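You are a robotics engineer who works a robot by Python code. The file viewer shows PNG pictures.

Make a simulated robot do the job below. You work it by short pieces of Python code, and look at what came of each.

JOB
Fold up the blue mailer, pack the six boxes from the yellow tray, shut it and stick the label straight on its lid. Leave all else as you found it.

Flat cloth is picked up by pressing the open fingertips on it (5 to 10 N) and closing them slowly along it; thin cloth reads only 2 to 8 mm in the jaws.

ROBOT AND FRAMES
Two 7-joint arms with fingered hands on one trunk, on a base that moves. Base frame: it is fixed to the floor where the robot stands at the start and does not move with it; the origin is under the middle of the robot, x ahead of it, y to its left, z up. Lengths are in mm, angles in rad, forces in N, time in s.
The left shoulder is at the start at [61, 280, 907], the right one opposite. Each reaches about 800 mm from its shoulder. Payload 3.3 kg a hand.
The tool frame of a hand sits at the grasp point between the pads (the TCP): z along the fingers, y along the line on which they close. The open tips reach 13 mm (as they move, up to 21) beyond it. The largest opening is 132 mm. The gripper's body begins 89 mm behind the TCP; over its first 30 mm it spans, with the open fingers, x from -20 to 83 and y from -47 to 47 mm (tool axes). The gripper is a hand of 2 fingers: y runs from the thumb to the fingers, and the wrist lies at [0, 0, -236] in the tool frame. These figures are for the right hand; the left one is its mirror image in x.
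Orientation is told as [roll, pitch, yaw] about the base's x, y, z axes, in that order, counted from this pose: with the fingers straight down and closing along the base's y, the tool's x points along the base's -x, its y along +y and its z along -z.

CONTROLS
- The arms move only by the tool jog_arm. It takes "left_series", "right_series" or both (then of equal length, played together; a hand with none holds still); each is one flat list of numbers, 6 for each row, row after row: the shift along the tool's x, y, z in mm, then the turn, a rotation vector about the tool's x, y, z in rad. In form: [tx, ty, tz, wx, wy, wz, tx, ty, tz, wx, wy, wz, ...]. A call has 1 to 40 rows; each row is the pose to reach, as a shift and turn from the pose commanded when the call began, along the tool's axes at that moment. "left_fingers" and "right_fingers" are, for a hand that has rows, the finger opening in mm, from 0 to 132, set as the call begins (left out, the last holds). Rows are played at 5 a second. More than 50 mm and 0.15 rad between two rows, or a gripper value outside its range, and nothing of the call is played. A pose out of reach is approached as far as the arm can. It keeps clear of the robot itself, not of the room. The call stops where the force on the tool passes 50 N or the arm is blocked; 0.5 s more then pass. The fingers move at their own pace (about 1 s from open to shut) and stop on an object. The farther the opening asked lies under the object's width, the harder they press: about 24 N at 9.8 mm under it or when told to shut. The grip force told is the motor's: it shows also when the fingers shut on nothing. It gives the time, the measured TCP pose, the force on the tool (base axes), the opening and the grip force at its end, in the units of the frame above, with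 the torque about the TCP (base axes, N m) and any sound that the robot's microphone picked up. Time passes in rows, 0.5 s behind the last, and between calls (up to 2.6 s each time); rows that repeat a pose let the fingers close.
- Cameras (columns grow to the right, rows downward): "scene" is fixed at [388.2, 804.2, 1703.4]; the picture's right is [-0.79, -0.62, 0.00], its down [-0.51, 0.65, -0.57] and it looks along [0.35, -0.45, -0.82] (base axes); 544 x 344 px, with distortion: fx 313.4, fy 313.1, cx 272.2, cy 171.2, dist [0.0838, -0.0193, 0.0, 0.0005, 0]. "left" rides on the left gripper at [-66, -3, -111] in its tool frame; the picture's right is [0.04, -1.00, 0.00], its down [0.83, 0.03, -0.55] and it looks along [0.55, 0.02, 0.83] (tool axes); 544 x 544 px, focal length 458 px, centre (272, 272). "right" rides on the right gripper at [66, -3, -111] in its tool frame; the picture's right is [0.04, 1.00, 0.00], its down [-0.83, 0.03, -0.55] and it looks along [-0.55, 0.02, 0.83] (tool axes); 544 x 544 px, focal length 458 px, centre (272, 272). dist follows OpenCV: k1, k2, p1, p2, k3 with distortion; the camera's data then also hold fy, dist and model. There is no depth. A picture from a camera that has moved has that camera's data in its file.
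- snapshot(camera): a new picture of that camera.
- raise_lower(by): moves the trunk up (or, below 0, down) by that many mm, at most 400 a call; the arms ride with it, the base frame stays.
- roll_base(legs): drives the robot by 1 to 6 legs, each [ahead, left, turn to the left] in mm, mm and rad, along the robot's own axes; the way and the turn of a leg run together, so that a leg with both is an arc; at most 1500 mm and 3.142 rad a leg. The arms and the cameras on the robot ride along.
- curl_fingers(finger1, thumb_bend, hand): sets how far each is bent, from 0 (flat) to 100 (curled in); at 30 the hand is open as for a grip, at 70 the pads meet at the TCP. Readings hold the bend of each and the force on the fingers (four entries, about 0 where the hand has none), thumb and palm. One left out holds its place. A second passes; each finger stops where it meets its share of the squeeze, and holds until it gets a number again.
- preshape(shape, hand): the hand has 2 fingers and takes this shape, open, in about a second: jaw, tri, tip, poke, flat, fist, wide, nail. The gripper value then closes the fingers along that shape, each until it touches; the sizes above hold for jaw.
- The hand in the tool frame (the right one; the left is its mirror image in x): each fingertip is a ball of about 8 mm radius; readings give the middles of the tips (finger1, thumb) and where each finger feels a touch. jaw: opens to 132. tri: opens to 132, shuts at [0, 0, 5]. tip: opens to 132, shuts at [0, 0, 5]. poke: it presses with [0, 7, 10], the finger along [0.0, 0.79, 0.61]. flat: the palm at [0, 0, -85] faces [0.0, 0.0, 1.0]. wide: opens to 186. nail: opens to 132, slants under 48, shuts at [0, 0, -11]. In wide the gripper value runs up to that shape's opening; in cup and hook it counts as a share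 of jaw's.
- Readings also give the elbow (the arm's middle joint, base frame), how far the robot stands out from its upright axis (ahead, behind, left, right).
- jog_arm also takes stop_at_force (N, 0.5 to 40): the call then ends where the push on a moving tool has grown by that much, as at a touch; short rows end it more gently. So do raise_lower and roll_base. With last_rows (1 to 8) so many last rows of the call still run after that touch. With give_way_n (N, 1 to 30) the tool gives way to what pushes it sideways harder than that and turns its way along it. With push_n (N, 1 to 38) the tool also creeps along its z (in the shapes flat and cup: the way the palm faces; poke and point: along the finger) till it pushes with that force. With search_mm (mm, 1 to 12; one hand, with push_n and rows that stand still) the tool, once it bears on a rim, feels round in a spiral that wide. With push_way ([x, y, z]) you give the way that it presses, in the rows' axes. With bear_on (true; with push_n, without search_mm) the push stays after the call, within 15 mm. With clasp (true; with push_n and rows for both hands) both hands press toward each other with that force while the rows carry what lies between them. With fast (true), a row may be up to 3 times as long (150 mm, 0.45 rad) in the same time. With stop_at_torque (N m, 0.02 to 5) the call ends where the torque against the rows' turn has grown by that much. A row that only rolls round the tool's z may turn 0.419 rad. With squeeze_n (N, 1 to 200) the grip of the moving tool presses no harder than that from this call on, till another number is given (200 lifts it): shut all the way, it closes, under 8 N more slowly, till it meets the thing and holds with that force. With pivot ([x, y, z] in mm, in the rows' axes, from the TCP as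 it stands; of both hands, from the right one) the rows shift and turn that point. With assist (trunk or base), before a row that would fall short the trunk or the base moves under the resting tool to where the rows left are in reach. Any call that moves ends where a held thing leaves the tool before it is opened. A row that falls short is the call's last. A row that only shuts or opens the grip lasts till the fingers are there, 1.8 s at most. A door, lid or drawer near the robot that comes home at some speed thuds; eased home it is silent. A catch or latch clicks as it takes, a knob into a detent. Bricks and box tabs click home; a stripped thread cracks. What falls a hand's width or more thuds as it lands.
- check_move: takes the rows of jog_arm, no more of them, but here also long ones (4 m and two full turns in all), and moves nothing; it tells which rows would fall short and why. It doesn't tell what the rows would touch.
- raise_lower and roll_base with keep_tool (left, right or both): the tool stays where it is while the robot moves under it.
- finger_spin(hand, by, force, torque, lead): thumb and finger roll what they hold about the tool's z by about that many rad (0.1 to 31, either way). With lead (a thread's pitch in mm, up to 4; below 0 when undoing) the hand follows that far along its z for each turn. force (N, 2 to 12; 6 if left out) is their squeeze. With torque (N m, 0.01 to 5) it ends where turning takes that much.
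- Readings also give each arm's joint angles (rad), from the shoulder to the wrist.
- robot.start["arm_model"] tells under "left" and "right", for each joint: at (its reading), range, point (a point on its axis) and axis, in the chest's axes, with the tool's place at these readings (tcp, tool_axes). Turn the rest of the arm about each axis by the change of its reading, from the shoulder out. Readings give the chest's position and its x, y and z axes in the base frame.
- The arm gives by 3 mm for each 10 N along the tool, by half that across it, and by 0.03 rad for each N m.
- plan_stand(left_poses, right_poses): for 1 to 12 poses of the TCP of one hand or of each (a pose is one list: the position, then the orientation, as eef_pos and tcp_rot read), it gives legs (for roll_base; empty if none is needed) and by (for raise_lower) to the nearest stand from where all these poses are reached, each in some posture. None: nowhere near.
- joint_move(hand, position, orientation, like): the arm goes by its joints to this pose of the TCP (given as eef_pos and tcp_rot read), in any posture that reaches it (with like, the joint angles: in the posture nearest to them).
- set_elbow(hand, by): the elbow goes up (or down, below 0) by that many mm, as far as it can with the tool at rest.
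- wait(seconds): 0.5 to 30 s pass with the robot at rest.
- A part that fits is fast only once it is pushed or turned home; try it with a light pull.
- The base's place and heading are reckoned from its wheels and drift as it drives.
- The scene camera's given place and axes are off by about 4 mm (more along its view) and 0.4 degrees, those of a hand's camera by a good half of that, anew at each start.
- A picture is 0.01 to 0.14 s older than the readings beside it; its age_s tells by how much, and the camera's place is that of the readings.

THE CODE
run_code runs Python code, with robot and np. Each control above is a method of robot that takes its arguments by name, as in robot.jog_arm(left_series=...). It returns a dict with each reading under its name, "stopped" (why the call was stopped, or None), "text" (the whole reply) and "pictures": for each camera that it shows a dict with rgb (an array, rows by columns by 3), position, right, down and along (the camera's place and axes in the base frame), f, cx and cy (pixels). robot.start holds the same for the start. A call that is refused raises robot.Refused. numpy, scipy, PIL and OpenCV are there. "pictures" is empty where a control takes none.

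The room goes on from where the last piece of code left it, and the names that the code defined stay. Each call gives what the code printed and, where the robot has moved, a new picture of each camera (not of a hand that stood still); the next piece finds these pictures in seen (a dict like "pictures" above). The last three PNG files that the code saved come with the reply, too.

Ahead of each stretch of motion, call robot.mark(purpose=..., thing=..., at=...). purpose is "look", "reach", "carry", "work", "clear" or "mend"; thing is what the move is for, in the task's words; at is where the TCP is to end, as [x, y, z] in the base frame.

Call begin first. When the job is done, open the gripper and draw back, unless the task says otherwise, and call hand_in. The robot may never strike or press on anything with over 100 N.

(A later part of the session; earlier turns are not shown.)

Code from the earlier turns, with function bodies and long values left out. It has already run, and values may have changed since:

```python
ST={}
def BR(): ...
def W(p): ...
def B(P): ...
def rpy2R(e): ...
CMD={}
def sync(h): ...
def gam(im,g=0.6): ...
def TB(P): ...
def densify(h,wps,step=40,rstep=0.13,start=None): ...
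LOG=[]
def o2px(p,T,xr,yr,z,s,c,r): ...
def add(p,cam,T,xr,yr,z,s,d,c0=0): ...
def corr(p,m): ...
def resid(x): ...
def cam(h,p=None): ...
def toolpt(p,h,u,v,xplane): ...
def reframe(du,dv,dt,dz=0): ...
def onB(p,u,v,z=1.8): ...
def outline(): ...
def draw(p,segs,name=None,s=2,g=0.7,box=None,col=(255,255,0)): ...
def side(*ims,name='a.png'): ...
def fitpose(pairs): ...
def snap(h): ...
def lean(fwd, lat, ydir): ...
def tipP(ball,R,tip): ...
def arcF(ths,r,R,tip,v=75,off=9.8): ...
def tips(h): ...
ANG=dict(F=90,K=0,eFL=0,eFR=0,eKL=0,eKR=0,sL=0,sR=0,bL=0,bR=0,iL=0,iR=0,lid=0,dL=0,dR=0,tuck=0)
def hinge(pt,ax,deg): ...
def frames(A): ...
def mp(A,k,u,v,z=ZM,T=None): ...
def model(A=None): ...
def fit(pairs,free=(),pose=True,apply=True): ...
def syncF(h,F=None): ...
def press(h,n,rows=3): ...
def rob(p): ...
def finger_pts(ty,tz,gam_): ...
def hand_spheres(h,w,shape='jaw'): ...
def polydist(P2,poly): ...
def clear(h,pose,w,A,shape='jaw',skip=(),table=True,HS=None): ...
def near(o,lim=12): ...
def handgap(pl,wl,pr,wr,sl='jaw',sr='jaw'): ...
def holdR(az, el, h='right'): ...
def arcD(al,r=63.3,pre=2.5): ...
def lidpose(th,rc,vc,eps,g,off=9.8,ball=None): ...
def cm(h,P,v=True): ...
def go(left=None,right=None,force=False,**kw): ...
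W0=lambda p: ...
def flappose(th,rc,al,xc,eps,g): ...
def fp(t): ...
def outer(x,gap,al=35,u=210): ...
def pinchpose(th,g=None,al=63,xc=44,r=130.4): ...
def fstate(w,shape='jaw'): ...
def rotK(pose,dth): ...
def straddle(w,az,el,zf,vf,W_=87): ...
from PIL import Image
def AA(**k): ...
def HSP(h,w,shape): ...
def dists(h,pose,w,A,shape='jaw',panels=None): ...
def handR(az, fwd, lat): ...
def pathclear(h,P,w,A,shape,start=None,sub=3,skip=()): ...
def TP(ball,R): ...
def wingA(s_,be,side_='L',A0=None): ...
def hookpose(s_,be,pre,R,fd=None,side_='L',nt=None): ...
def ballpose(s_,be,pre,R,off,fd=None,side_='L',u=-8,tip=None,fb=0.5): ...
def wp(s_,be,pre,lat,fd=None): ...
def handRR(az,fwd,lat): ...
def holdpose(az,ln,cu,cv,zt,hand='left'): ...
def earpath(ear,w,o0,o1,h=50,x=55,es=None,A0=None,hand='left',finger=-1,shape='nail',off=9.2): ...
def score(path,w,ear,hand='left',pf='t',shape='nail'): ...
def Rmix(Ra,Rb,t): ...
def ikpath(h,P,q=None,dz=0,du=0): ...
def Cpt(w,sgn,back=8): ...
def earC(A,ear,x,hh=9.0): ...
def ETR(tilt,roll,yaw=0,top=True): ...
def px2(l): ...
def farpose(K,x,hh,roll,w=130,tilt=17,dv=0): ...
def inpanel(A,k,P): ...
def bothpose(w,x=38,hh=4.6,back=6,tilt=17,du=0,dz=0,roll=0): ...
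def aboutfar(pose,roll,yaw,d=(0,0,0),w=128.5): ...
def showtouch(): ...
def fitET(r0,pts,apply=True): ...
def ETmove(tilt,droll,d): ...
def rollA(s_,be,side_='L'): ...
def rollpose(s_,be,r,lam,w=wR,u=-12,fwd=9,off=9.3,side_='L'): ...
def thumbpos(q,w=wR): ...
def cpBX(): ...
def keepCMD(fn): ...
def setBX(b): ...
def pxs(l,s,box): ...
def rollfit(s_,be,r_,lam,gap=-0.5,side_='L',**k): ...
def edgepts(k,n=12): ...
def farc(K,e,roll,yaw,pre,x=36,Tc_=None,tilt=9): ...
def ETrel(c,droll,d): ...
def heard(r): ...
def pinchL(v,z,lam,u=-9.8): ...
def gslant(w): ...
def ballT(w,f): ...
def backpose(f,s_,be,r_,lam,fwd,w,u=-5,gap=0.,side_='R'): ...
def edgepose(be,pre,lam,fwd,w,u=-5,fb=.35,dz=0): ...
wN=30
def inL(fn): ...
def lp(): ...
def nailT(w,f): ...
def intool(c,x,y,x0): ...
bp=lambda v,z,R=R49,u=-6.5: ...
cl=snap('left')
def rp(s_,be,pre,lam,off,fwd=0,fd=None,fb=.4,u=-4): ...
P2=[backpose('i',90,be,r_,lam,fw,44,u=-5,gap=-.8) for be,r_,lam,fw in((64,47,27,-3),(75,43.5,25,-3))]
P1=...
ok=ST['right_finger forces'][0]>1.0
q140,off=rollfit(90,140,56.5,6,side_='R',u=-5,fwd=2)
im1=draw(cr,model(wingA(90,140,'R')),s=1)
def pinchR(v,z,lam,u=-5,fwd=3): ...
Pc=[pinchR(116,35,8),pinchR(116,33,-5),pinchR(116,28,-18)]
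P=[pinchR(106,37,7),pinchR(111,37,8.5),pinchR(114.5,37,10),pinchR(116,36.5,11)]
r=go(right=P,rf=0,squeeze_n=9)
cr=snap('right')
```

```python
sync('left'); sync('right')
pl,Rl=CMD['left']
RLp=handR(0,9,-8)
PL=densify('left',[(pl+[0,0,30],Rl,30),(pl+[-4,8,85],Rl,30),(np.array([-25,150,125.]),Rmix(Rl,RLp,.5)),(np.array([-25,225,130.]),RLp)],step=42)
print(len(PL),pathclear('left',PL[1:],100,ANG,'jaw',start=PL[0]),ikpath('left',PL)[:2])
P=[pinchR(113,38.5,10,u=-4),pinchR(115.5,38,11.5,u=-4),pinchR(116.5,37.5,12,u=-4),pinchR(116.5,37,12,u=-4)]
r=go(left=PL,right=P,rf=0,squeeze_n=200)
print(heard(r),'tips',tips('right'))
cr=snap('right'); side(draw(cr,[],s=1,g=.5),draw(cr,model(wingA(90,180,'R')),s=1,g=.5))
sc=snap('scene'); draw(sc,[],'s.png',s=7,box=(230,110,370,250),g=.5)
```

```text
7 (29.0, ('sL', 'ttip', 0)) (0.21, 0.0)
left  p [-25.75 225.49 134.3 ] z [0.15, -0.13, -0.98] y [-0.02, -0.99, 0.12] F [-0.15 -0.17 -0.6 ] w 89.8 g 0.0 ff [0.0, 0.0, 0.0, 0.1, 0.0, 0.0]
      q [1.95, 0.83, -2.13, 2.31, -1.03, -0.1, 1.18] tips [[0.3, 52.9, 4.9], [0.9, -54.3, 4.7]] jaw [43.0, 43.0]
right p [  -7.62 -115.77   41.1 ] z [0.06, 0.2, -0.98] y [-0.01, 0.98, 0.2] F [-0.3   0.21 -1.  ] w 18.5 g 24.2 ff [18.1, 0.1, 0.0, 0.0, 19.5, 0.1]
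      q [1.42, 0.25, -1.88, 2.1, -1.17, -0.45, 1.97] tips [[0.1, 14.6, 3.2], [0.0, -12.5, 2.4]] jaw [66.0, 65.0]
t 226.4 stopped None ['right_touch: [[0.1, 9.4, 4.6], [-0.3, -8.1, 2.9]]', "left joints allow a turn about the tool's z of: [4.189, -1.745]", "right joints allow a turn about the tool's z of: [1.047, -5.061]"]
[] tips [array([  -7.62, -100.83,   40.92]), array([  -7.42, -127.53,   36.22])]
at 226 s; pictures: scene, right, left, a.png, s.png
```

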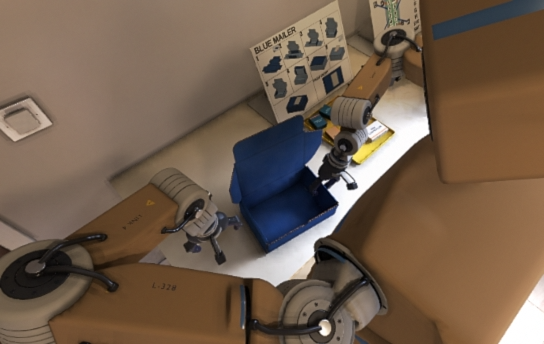

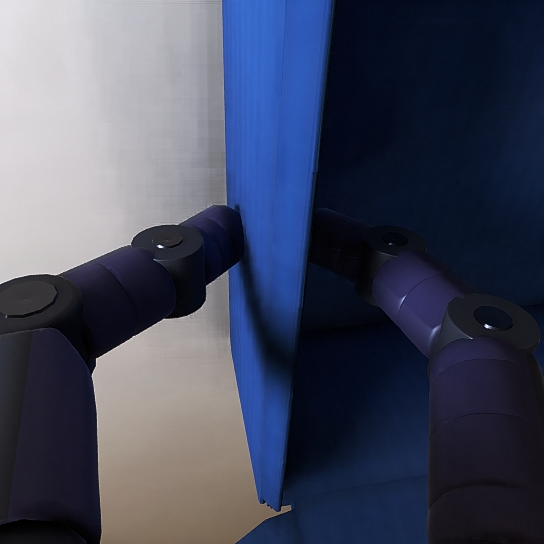

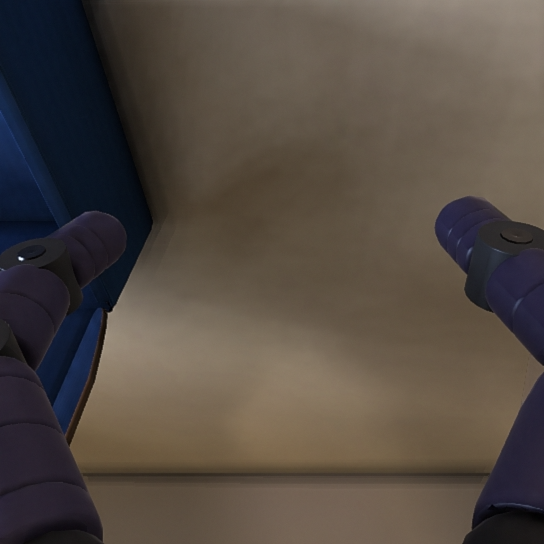

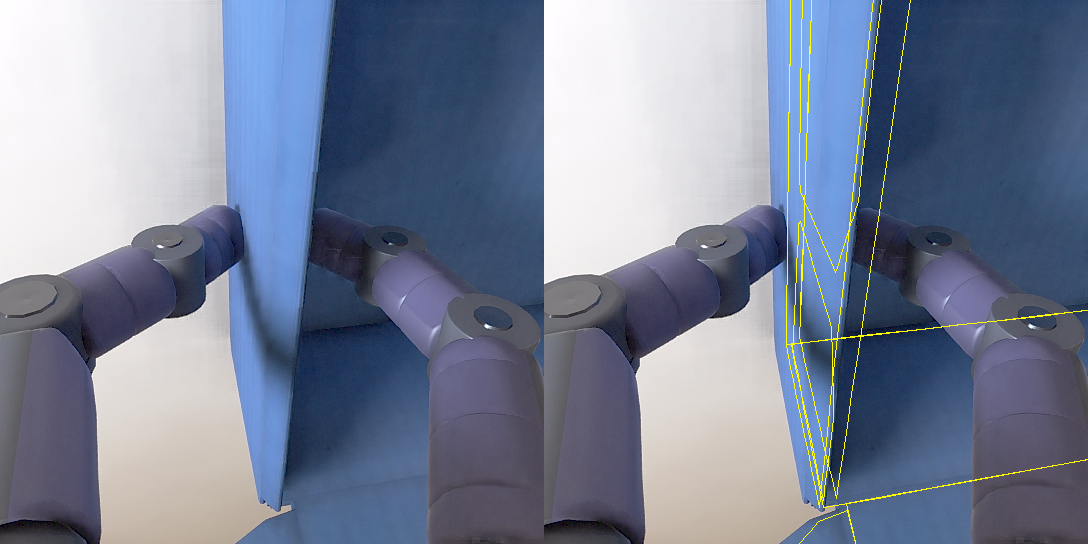

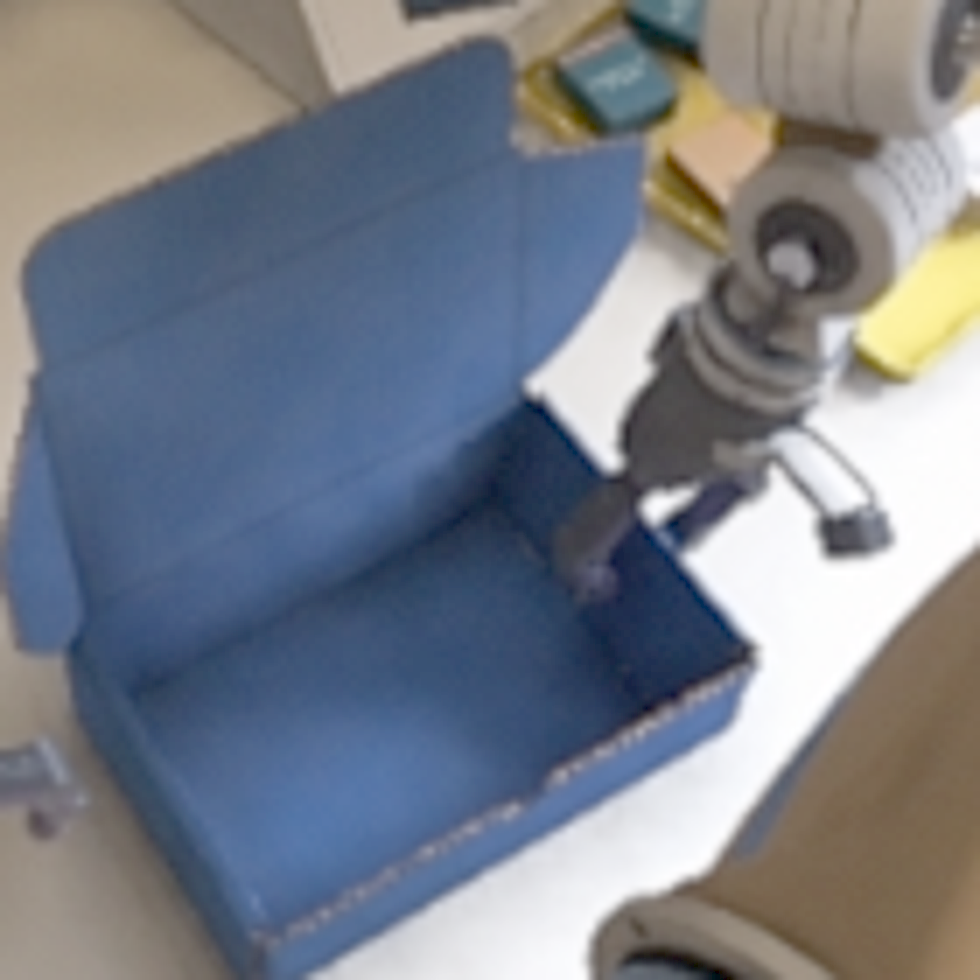

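```python
print([k for k in ST if 'torque' in k])
for i in range(len(LOG)-5,len(LOG)):
    r=LOG[i]; print(i,r['time_s'],'R F',BR().T@np.array(r['right_force']),'T',BR().T@np.array(r['right_torque']),'w',r['right_gripper_width'],'| L T',BR().T@np.array(r['left_torque']))
for i in range(76,83):
    r=LOG[i]; print(i,r['time_s'],'L F',BR().T@np.array(r['left_force']),'T',BR().T@np.array(r['left_torque']),'w',r['left_gripper_width'],'| R F',BR().T@np.array(r['right_force']))
cl=snap('left'); side(draw(cl,model(),s=2,g=.5,box=(0,0,272,544)),draw(cr,[],s=2,g=.35,box=(180,0,544,544)))
draw(sc,model(wingA(90,180,'R')),'s.png',s=8,box=(235,140,355,260),g=.5)
```

```text
[]
Traceback (most recent call last):
  File "code171", line 3, in <module>
    r=LOG[i]; print(i,r['time_s'],'R F',BR().T@np.array(r['right_force']),'T',BR().T@np.array(r['right_torque']),'w',r['right_gripper_width'],'| L T',BR().T@np.array(r['left_torque']))
                                                                                              ~^^^^^^^^^^^^^^^^
KeyError: 'right_torque'
at 226 s; pictures: none, as the robot has not moved
```

```python
print(LOG[-1].keys()); print(LOG[-1]['text'])
cl=snap('left'); side(draw(cl,model(),s=2,g=.5,box=(0,0,272,544)),draw(cr,[],s=2,g=.35,box=(180,0,544,544)))
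draw(sc,model(wingA(90,180,'R')),'s.png',s=8,box=(235,140,355,260),g=.5)
```

```text
dict_keys(['stopped', 'text', 'time_s', 'left_eef_pos', 'left_tcp_rot', 'left_force', 'left_moment', 'left_gripper_width', 'left_grip_force', 'left_shape', 'left_bend', 'left_finger forces', 'left_fingertips', 'left_joint angles', 'left_elbow', 'right_eef_pos', 'right_tcp_rot', 'right_force', 'right_moment', 'right_gripper_width', 'right_grip_force', 'right_shape', 'right_bend', 'right_finger forces', 'right_fingertips', 'right_touch', 'right_joint angles', 'right_elbow', "left joints allow a turn about the tool's z of", "right joints allow a turn about the tool's z of", 'trunk travel left (down, up)', 'robot x, y, heading', 'stands out', 'chest position', 'chest axes', 'pictures'])
time_s: 226.4
left_eef_pos: [685.4, 641.7, 956.0]
left_tcp_rot: [0.126, 0.157, 2.764]
left_force: [-0.2, -0.1, -0.6]
left_moment: [-0.01, 0.0, 0.0]
left_gripper_width: 89.8
left_grip_force: 0.0
left_shape: jaw
left_bend: [43.0, 43.0]
left_finger forces: [0.0, 0.0, 0.0, 0.1, 0.0, 0.0]
left_fingertips: [[0.3, 52.9, 4.9], [0.9, -54.3, 4.7]]
left_joint angles: [1.948, 0.831, -2.126, 2.311, -1.03, -0.105, 1.185]
left_elbow: [631.9, 877.6, 1332.6]
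right_eef_pos: [577.9, 317.3, 862.8]
right_tcp_rot: [0.204, -0.055, -0.379]
right_force: [-0.2, 0.3, -1.0]
right_moment: [-0.1, 0.03, -0.03]
right_gripper_width: 18.5
right_grip_force: 24.2
right_shape: jaw
right_bend: [66.0, 65.0]
right_finger forces: [18.1, 0.1, 0.0, 0.0, 19.5, 0.1]
right_fingertips: [[0.1, 14.6, 3.2], [0.0, -12.5, 2.4]]
right_touch: [[0.1, 9.4, 4.6], [-0.3, -8.1, 2.9]]
right_joint angles: [1.421, 0.251, -1.878, 2.098, -1.171, -0.447, 1.972]
right_elbow: [568.3, 72.4, 1213.9]
left joints allow a turn about the tool's z of: [4.189, -1.745]
right joints allow a turn about the tool's z of: [1.047, -5.061]
trunk travel left (down, up): [-551.0, 210.0]
robot x, y, heading: [323.6, 447.4, -0.17]
stands out: [376.0, 308.0, 552.0, 391.0]
chest position: [331.5, 446.3, 1266.5]
chest axes: [[0.9852, -0.1707, -0.0141], [0.1707, 0.9853, -0.001], [0.0141, -0.0014, 0.9999]]
at 226 s; pictures: a.png, s.png
```

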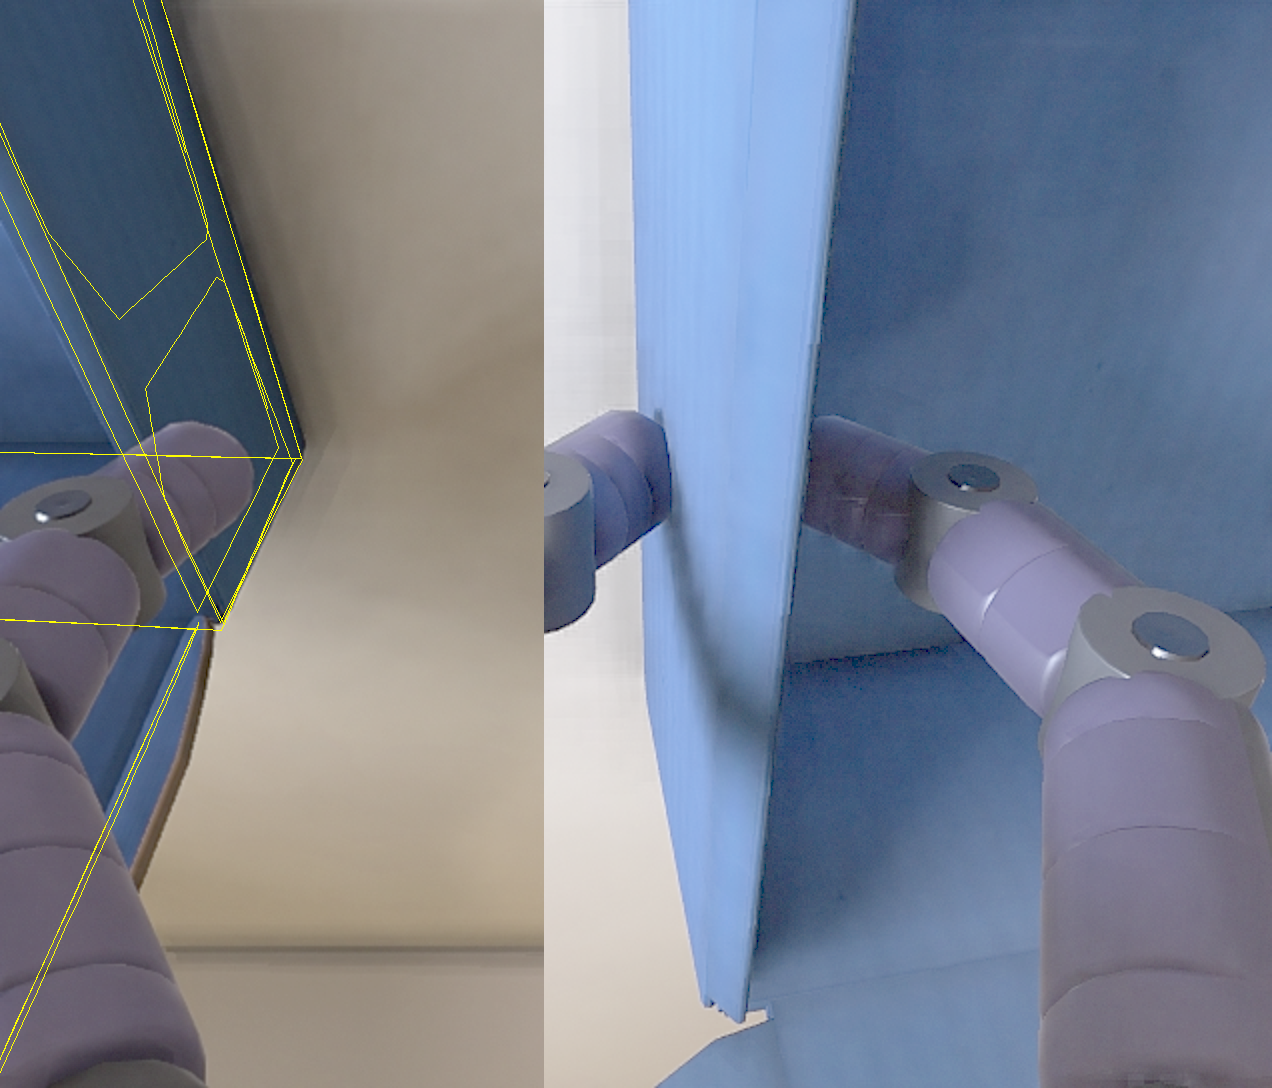

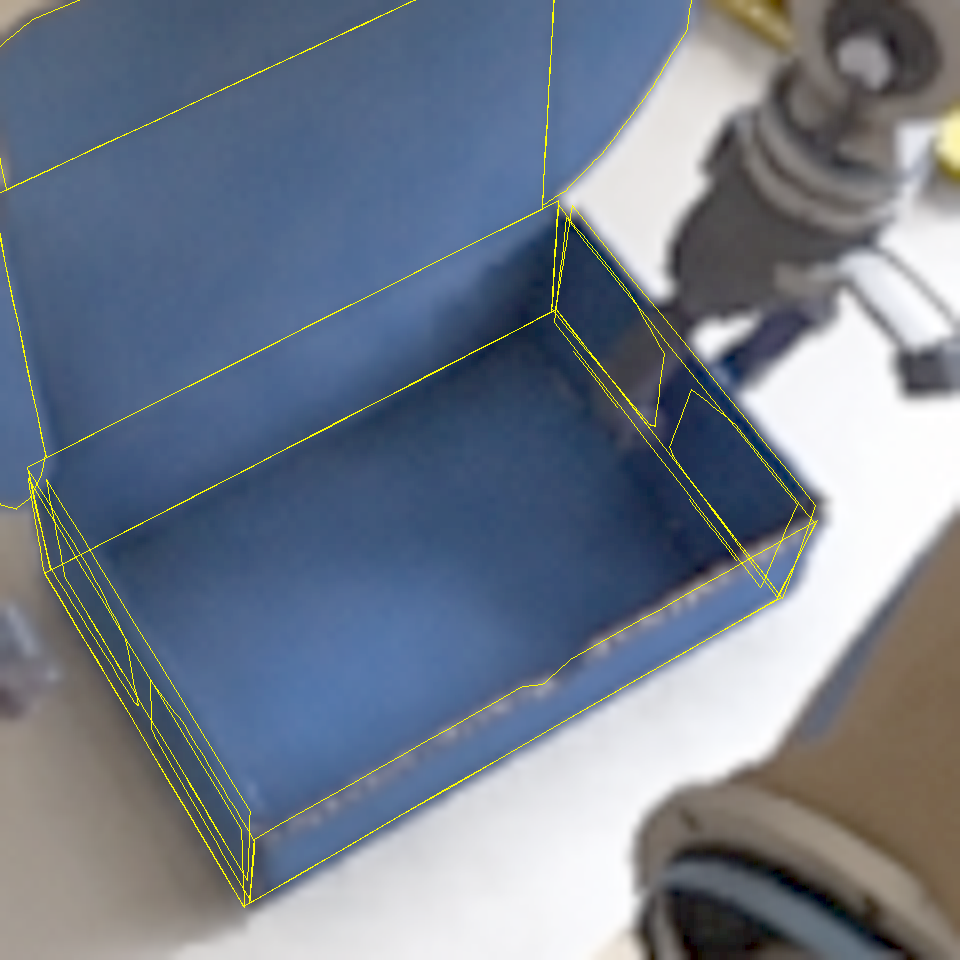

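```python
robot.mark(purpose='mend',thing='right inner wall of the blue mailer',at=W(pinchR(116,20,12)[0]).tolist())
r=go(right=[pinchR(114,35,8,u=-4),pinchR(112.5,26,4,u=-4),pinchR(111.5,19,2,u=-4)],rf=29)
print('tips',tips('right'))
r=go(right=[pinchR(113,19,3,u=-4),pinchR(115,19.5,6,u=-4),pinchR(116.5,20,10,u=-4),pinchR(117,20.5,13,u=-4),pinchR(117,20.5,13,u=-4)],rf=0)
print(heard(r),'tips',tips('right'),'M',BR().T@np.array(r['right_moment']))
cr=snap('right'); side(draw(cr,[],s=1,g=.5),draw(cr,model(wingA(90,180,'R')),s=1,g=.5))
sc=snap('scene'); draw(sc,[],'s.png',s=8,box=(235,140,355,260),g=.5)
```

```text
left  p [-25.64 225.21 134.1 ] z [0.15, -0.13, -0.98] y [-0.02, -0.99, 0.12] F [ 0.34  0.24 -0.5 ] w 89.8 g 0.1 ff [0.0, 0.0, 0.0, 0.1, 0.0, 0.0]
      q [1.94, 0.83, -2.13, 2.31, -1.03, -0.11, 1.18] tips [[0.3, 52.9, 4.9], [0.9, -54.3, 4.7]] jaw [43.0, 43.0]
right p [  -6.62 -111.19   26.2 ] z [0.05, 0.03, -1.0] y [0.0, 1.0, 0.03] F [-0.85 -0.01  2.3 ] w 28.4 g 0.1 ff [1.8, 0.1, 0.0, 0.0, 1.6, 0.0]
      q [1.46, 0.04, -1.95, 1.9, -1.24, -0.3, 2.05] tips [[-0.2, 21.4, 5.3], [-0.9, -19.9, 3.2]] jaw [62.0, 61.0]
t 227.5 stopped None ['right_touch: [[0.3, 15.1, 6.4], [-0.2, -12.5, 3.1]]', "right joints allow a turn about the tool's z of: [1.047, -4.712]"]
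tips [array([ -6.12, -89.63,  21.63]), array([  -5.58, -130.98,   22.4 ])]
left  p [-26.19 223.6  134.1 ] z [0.15, -0.13, -0.98] y [-0.02, -0.99, 0.12] F [0.34 0.24 0.1 ] w 89.8 g 0.1 ff [0.0, 0.1, 0.0, 0.0, 0.0, 0.0]
      q [1.94, 0.83, -2.13, 2.31, -1.03, -0.11, 1.18] tips [[0.3, 52.9, 4.9], [0.9, -54.3, 4.7]] jaw [43.0, 43.0]
right p [  -7.63 -117.39   26.8 ] z [0.06, 0.22, -0.97] y [-0.01, 0.97, 0.22] F [-0.26  0.65 -1.2 ] w 17.1 g 23.4 ff [17.8, 0.0, 0.0, 0.0, 17.9, 0.1]
      q [1.42, 0.26, -1.98, 2.07, -1.04, -0.48, 1.9] tips [[-0.7, 12.3, 4.0], [0.3, -9.4, 0.3]] jaw [69.0, 66.0]
t 228.7 stopped None ['right_touch: [[0.1, 6.6, 2.7], [0.0, -4.2, 0.9]]', "right joints allow a turn about the tool's z of: [1.222, -5.061]"]
[] tips [array([  -6.83, -104.51,   25.69]), array([  -7.83, -126.48,   24.4 ])] M [-0.05  0.01  0.  ]
at 229 s; pictures: scene, right, a.png, s.png
```

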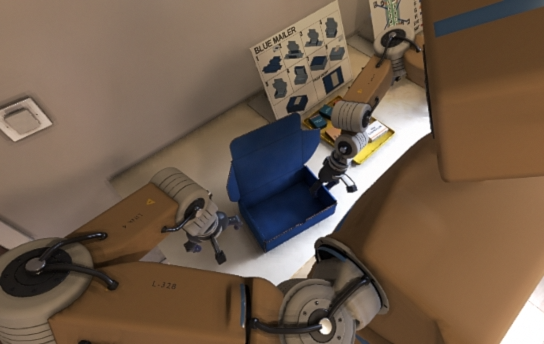

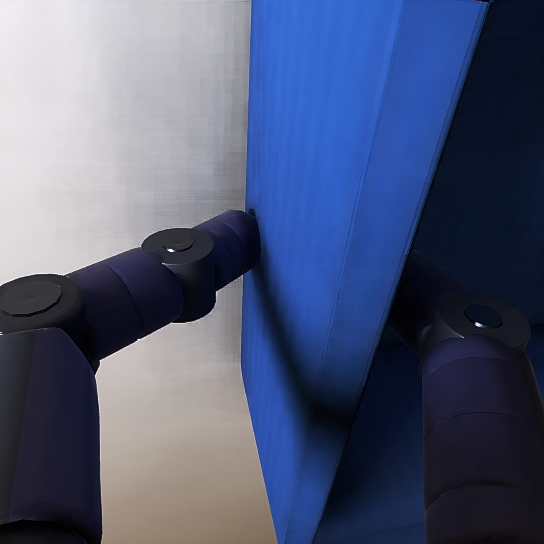

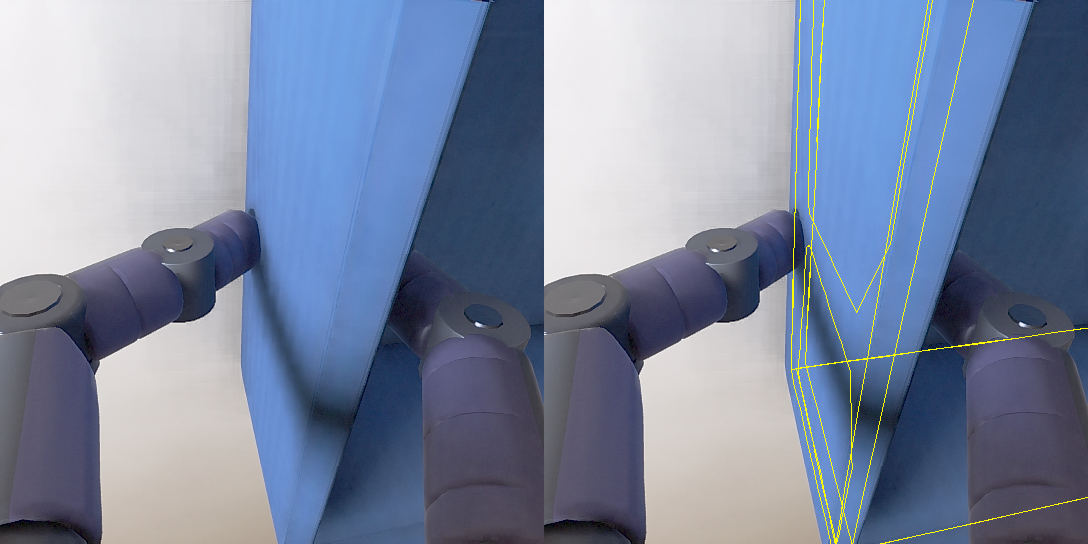

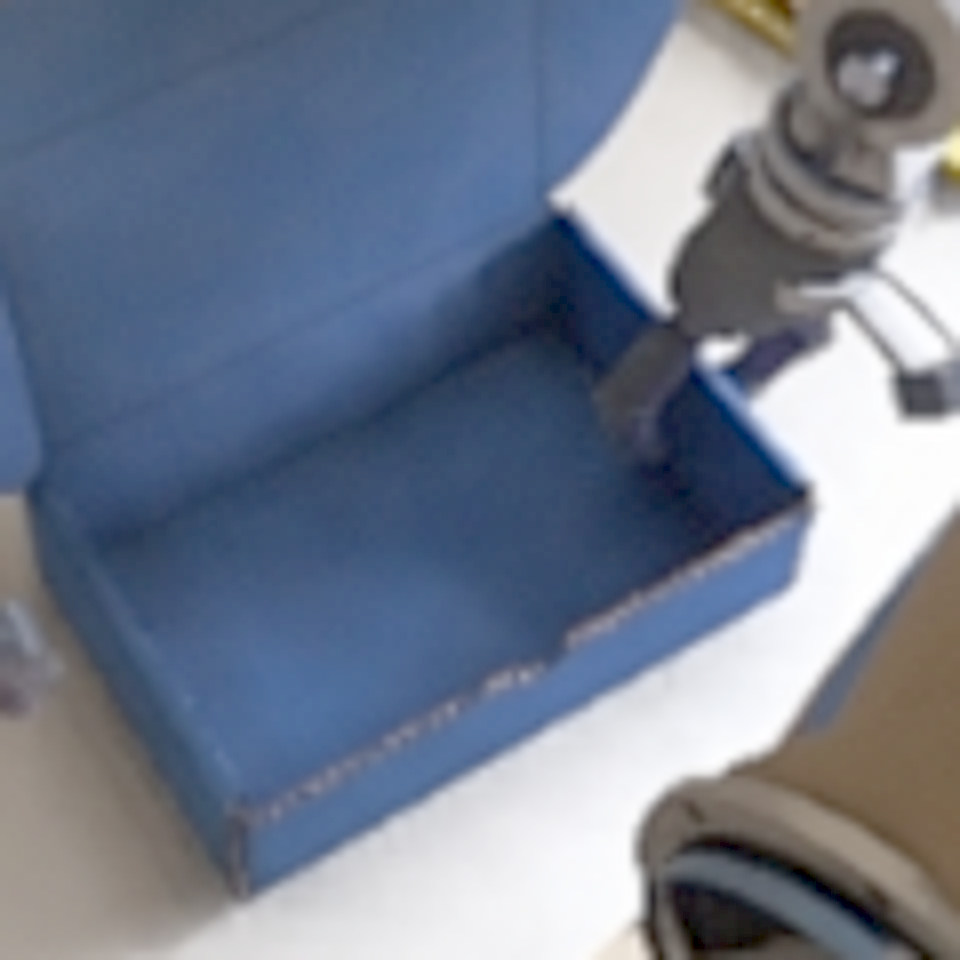

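```python
robot.mark(purpose='work',thing='right inner wall of the blue mailer',at=W(pinchR(116,12,-18)[0]).tolist())
r=go(right=[pinchR(117,20,9,u=-5),pinchR(116.5,19,4,u=-5),pinchR(116.5,18,-1,u=-5),pinchR(116,17,-5,u=-5)])
print(heard(r),'tips',tips('right'),'M',BR().T@np.array(r['right_moment']))
t=np.array(ST['right_fingertips']); print('gap',np.linalg.norm(t[0]-t[1]))
cr=snap('right'); side(draw(cr,[],s=1,g=.5),draw(cr,model(wingA(90,180,'R')),s=1,g=.5))
```

```text
left  p [-26.15 224.05 134.2 ] z [0.15, -0.13, -0.98] y [-0.02, -0.99, 0.12] F [-0.28 -0.11 -0.4 ] w 89.8 g 0.0 ff [0.0, 0.1, 0.0, 0.1, 0.0, 0.0]
      q [1.95, 0.83, -2.12, 2.31, -1.03, -0.11, 1.19] tips [[0.3, 52.9, 4.9], [0.9, -54.3, 4.7]] jaw [43.0, 43.0]
right p [  -7.35 -117.28   24.7 ] z [0.05, -0.08, -1.0] y [0.01, 1.0, -0.08] F [-0.13  0.6   0.  ] w 14.1 g 24.2 ff [17.6, 0.0, 0.1, 0.0, 17.4, 0.0]
      q [1.52, -0.09, -2.03, 1.81, -1.24, -0.18, 2.1] tips [[-0.2, 10.0, 2.9], [-0.4, -10.6, 2.2]] jaw [70.0, 66.0]
t 229.9 stopped None ['right_touch: [[-0.3, 3.8, 3.8], [0.2, -5.9, 1.0]]', "right joints allow a turn about the tool's z of: [0.873, -2.967]"]
[] tips [array([  -6.94, -107.55,   21.02]), array([  -6.9 , -128.02,   23.39])] M [ 0.03 -0.02 -0.02]
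gap 20.612860063562263
at 230 s; pictures: scene, right, a.png
```

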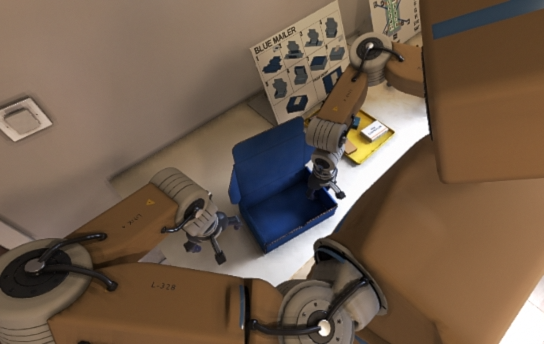

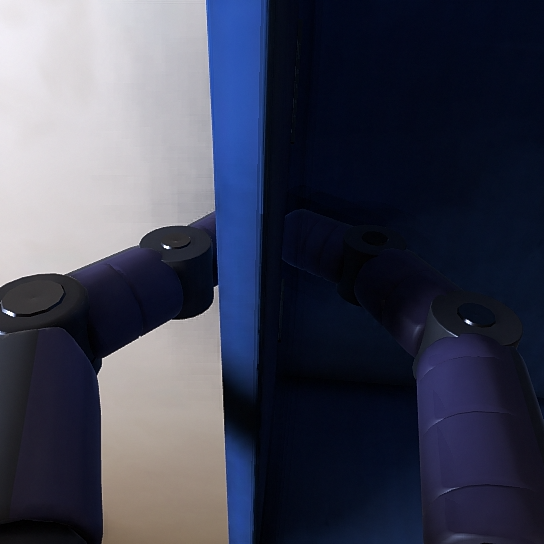

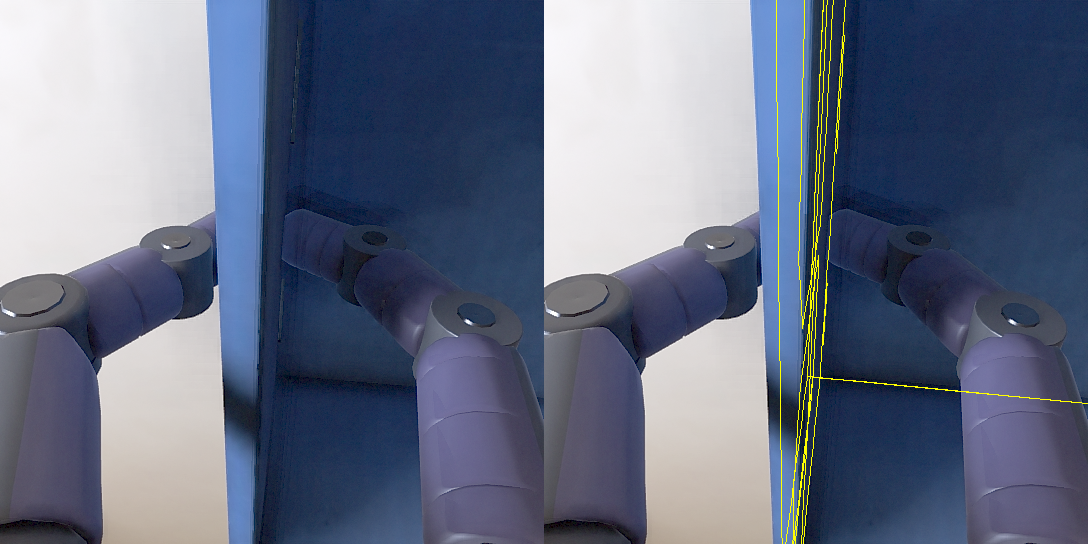

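```python
r=go(right=[pinchR(116,15,-9,u=-5),pinchR(116,13,-13,u=-5),pinchR(115.5,11,-16,u=-5),pinchR(115.5,9.5,-18,u=-5),pinchR(115.5,9.5,-18,u=-5)])
print(heard(r),'tips',tips('right'),'M',BR().T@np.array(r['right_moment']))
t=np.array(ST['right_fingertips']); print('gap',np.linalg.norm(t[0]-t[1]))
cr=snap('right'); side(draw(cr,[],s=2,g=.4))
```

```text
left  p [-26.4  223.85 134.1 ] z [0.15, -0.13, -0.98] y [-0.02, -0.99, 0.12] F [-1.04  0.45  0.1 ] w 89.8 g 0.1 ff [0.1, 0.0, 0.0, 0.0, 0.1, 0.0]
      q [1.94, 0.83, -2.12, 2.31, -1.03, -0.11, 1.19] tips [[0.3, 52.9, 4.9], [0.9, -54.3, 4.7]] jaw [43.0, 43.0]
right p [  -8.39 -112.42   19.9 ] z [0.05, -0.28, -0.96] y [0.01, 0.96, -0.28] F [ 1.97 -0.09 10.5 ] w 14.3 g 24.4 ff [20.4, 0.0, 0.0, 0.0, 20.8, 0.1]
      q [1.49, -0.3, -2.07, 1.53, -1.37, 0.01, 2.05] tips [[-0.2, 8.2, 2.4], [0.0, -12.3, 3.3]] jaw [71.0, 66.0]
t 231.2 stopped None ['right_touch: [[-0.1, 4.2, 4.7], [0.4, -6.5, 0.3]]', "right joints allow a turn about the tool's z of: [0.873, 0.0]"]
[] tips [array([  -7.95, -105.22,   15.33]), array([  -8.39, -125.16,   20.15])] M [0.04 0.01 0.01]
gap 20.52072123488841
at 231 s; pictures: scene, right, a.png
```

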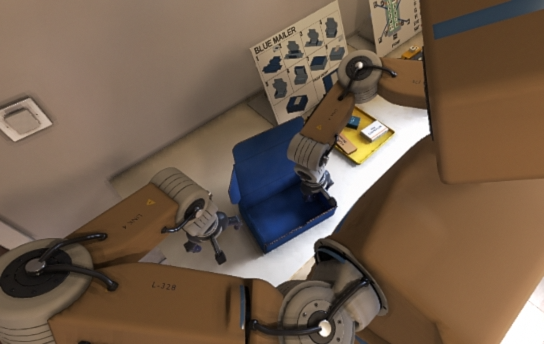

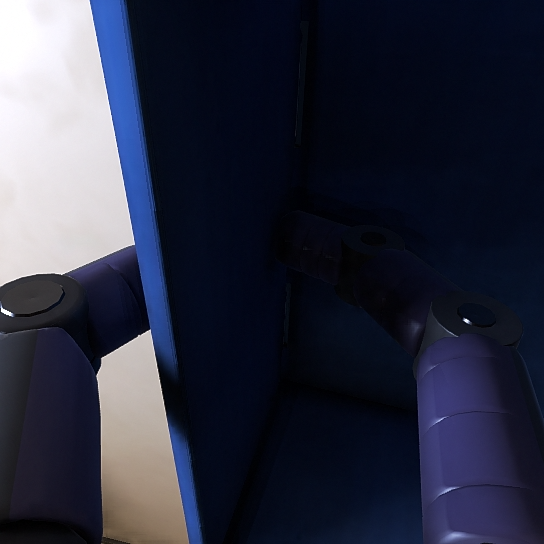

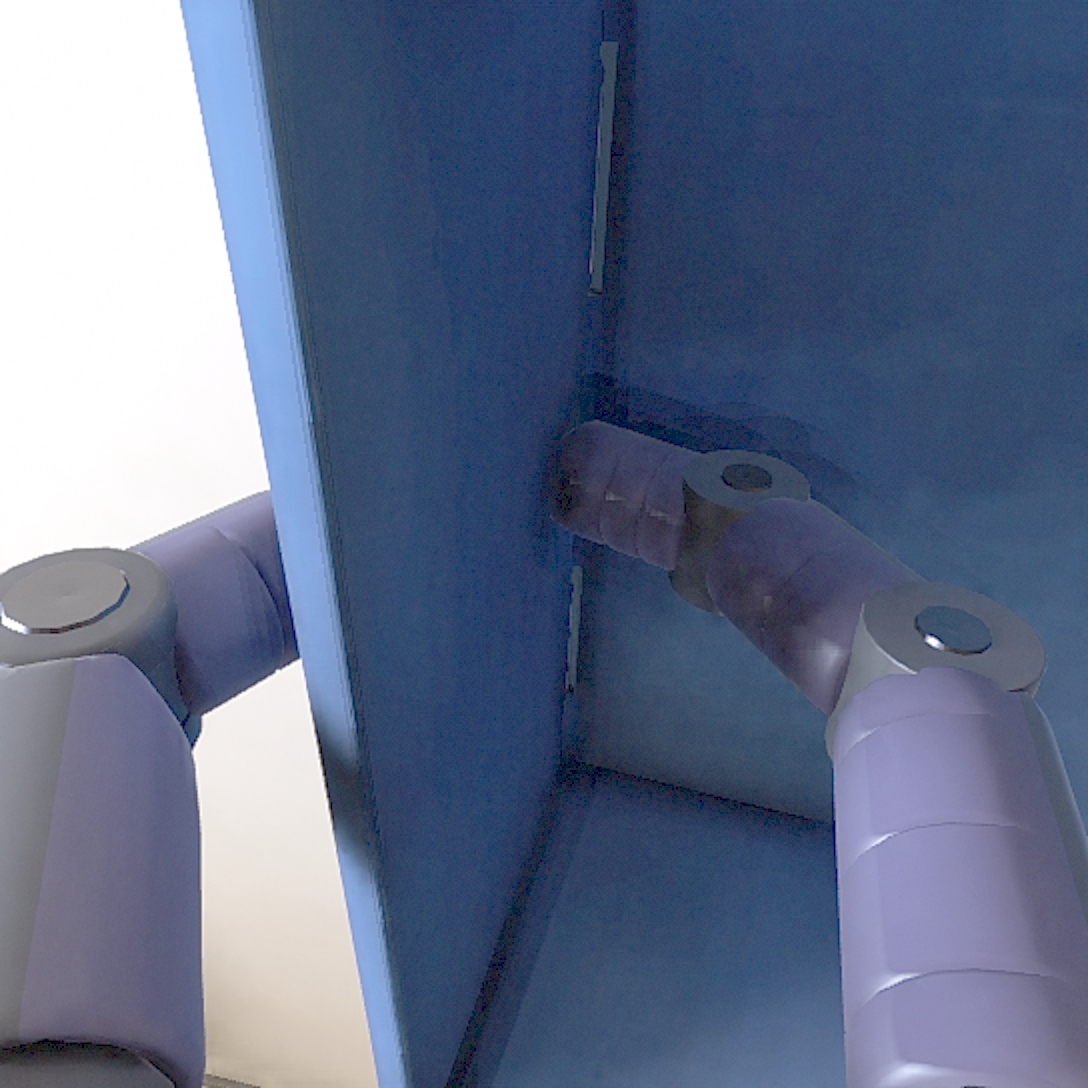

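```python
ims=[snap('right') for _ in range(6)]
av=np.mean([i['rgb'].astype(float)/max(1e-3,i['rgb'][:,280:,:].mean()) for i in ims],0)
def show(av,box,s,name,lo=0,hi=None,g=.7):
    a=av[box[1]:box[3],box[0]:box[2]]; hi=hi or np.percentile(a,99.7)
    a=(np.clip((a-lo)/(hi-lo),0,1)**g*255).astype(np.uint8)
    im=Image.fromarray(a).resize((a.shape[1]*s,a.shape[0]*s),Image.BICUBIC)
    if name: im.save(name)
    return im
side(show(av,(255,0,355,200),5,None),show(av,(240,240,340,440),5,None))
for i in (80,81,82):
    r=LOG[i]; print(i,heard(r),list(r['pictures']))
side(*[gam(Image.fromarray(LOG[i]['pictures']['left']['rgb']).crop((150,0,400,544)).resize((500,1088),Image.BICUBIC),.6) for i in (80,81) if 'left' in LOG[i]['pictures']],name='b.png') if 'left' in LOG[81]['pictures'] else None
```

```text
80 [] []
81 ['heard: click, click'] []
82 [] []
at 231 s; pictures: a.png
```

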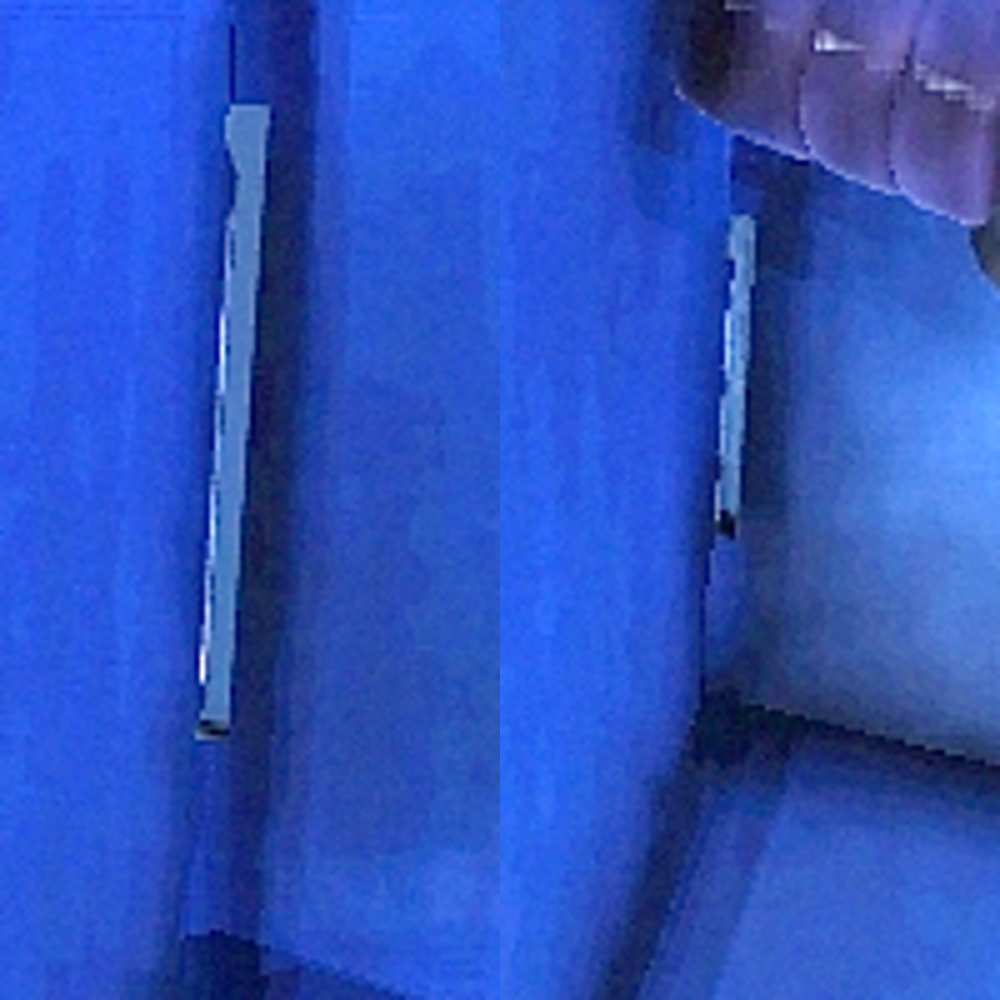

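```python
def shear(r,h):
    sg=1 if h=='left' else -1
    R=BR().T@rpy2R(r[h+'_tcp_rot']); F=BR().T@np.array(r[h+'_force']); M=BR().T@np.array(r[h+'_moment']); t=r.get(h+'_touch')
    a=R@np.array(t[0]); b=R@np.array(t[1]); bi,bt=[R@np.array(x) for x in r[h+'_fingertips']]; ff=r[h+'_finger forces']
    print(h[0],r['time_s'],'lam %.0f'%(-sg*np.degrees(np.arctan2(R[1,2],-R[2,2]))),'F',np.round(F,1),'Mu(in+) %.2f'%(-sg*M[0]),'Mv %.2f'%M[1],'gap %.1f dz %.1f'%(abs(a[1]-b[1]),a[2]-b[2]),'balls gap %.1f dz %.1f'%(abs(bi[1]-bt[1]),bi[2]-bt[2]),'ff',ff[0],ff[4])
for i in range(78,83): shear(LOG[i],'left')
for r in LOG[-5:]: shear(r,'right')
```

```text
l 192.1 lam 0 F [-1.4 -5.2  7.8] Mu(in+) 0.18 Mv -0.02 gap 22.1 dz -0.1 balls gap 34.0 dz 0.3 ff 16.8 9.9
l 194.4 lam 12 F [ 0.2 -0.2  0. ] Mu(in+) -0.03 Mv -0.04 gap 10.3 dz 4.2 balls gap 20.1 dz 3.5 ff 6.6 7.2
l 195.9 lam -7 F [-2.  -0.1  5.6] Mu(in+) 0.04 Mv 0.02 gap 9.5 dz -0.7 balls gap 19.0 dz -1.3 ff 21.1 20.8
l 197.0 lam -18 F [-2.7 -1.7 14.9] Mu(in+) 0.13 Mv 0.01 gap 10.1 dz -7.5 balls gap 18.3 dz -2.7 ff 25.8 24.3
l 200.8 lam -18 F [-1.8 -1.5 13.7] Mu(in+) 0.16 Mv 0.02 gap 9.3 dz -6.8 balls gap 19.3 dz -2.6 ff 25.9 24.5
r 226.4 lam 12 F [-0.3  0.2 -1. ] Mu(in+) -0.10 Mv -0.01 gap 17.5 dz 1.9 balls gap 26.7 dz 4.7 ff 18.1 19.5
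r 227.5 lam 2 F [-0.9 -0.   2.3] Mu(in+) 0.06 Mv -0.01 gap 27.7 dz -2.4 balls gap 41.3 dz -0.8 ff 1.8 1.6
r 228.7 lam 13 F [-0.3  0.7 -1.2] Mu(in+) -0.05 Mv 0.01 gap 10.9 dz 0.6 balls gap 22.0 dz 1.3 ff 17.8 17.9
r 229.9 lam -5 F [-0.1  0.6  0. ] Mu(in+) 0.03 Mv -0.02 gap 9.4 dz -3.5 balls gap 20.5 dz -2.4 ff 17.6 17.4
r 231.2 lam -16 F [ 2.  -0.1 10.5] Mu(in+) 0.04 Mv 0.01 gap 9.1 dz -7.2 balls gap 19.9 dz -4.8 ff 20.4 20.8
at 231 s; pictures: none, as the robot has not moved
```

```python
r=go(right=[pinchR(115,7.5,-15,u=-5),pinchR(114.5,5.5,-12,u=-5),pinchR(114,4,-9,u=-5),pinchR(114,2.8,-7,u=-5),pinchR(114,2.8,-7,u=-5)])
print(heard(r),'tips',tips('right')); shear(r,'right')
cr=snap('right'); av=cr['rgb'].astype(float)
side(draw(cr,[],s=2,g=.4))
```

```text
!! right off target by [-2.26  1.74  9.34]
left  p [-26.3  223.88 134.  ] z [0.15, -0.13, -0.98] y [-0.02, -0.99, 0.12] F [-0.24 -0.2   0.4 ] w 89.8 g 0.1 ff [0.0, 0.1, 0.0, 0.0, 0.1, 0.1]
      q [1.94, 0.83, -2.13, 2.31, -1.03, -0.11, 1.18] tips [[0.3, 52.9, 4.9], [0.9, -54.3, 4.7]] jaw [43.0, 43.0]
right p [  -7.52 -111.65   17.1 ] z [0.06, -0.1, -0.99] y [0.01, 1.0, -0.1] F [ 0.5  -2.92 20.9 ] w 15.2 g 24.1 ff [22.5, 0.0, 0.0, 0.0, 25.5, 0.1]
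      q [1.49, -0.11, -2.04, 1.76, -1.25, -0.18, 2.09] tips [[-1.0, 7.3, 0.4], [0.0, -12.6, 1.0]] jaw [72.0, 66.0]
t 232.4 stopped None ['right_touch: [[0.0, 2.1, 1.3], [0.1, -6.7, 2.4]]', "right joints allow a turn about the tool's z of: [1.047, -2.618]"]
[] tips [array([  -6.43, -104.43,   16.06]), array([  -7.56, -124.29,   17.31])]
r 232.4 lam -6 F [ 0.5 -2.9 20.9] Mu(in+) -0.11 Mv 0.01 gap 8.9 dz 0.3 balls gap 19.9 dz -1.3 ff 22.5 25.5
at 232 s; pictures: scene, right, a.png
```

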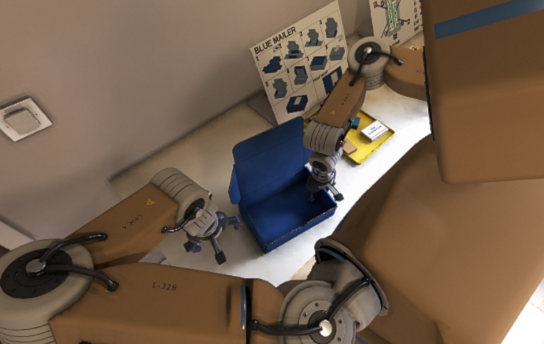

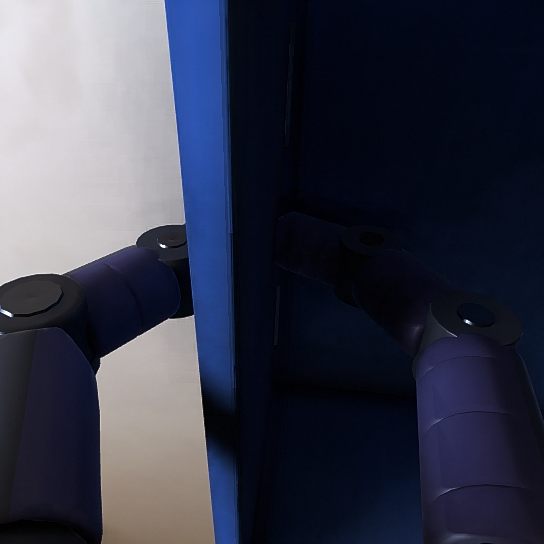

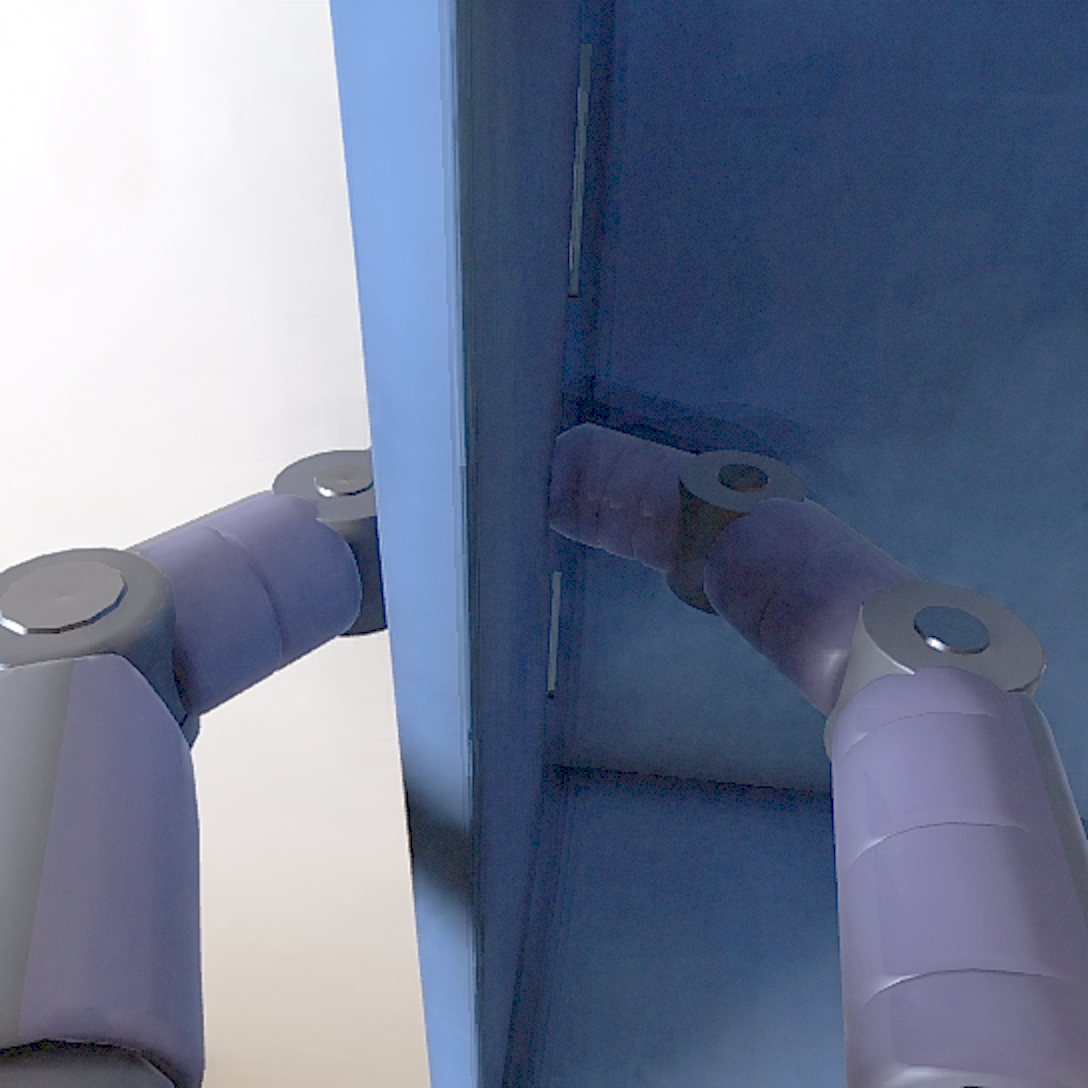

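```python
ims2=[snap('right') for _ in range(8)]
av2=np.mean([i['rgb'].astype(float)/max(1e-3,i['rgb'][:,280:,:].mean()) for i in ims2],0)
av1=np.mean([i['rgb'].astype(float)/max(1e-3,i['rgb'][:,280:,:].mean()) for i in ims],0)
print(B(ims[0]['position']),B(ims2[0]['position']))
print(onB(ims[0],308.8,21,1.8),onB(ims[0],301,146,1.8),onB(ims[0],290.5,284,1.8),onB(ims[0],287.5,346,1.8))
side(show(av1,(280,0,325,160),7,None),show(av2,(268,0,313,160),7,None),show(av1,(265,260,310,420),7,None),show(av2,(255,260,300,420),7,None))
```

```text
[-75.9  -86.2  123.76] [ -77.22 -105.48  122.84]
[ -58.41 -112.06    1.8 ] [ -27.26 -111.88    1.8 ] [  22.36 -112.25    1.8 ] [  52.8 -111.8    1.8]
at 232 s; pictures: a.png
```

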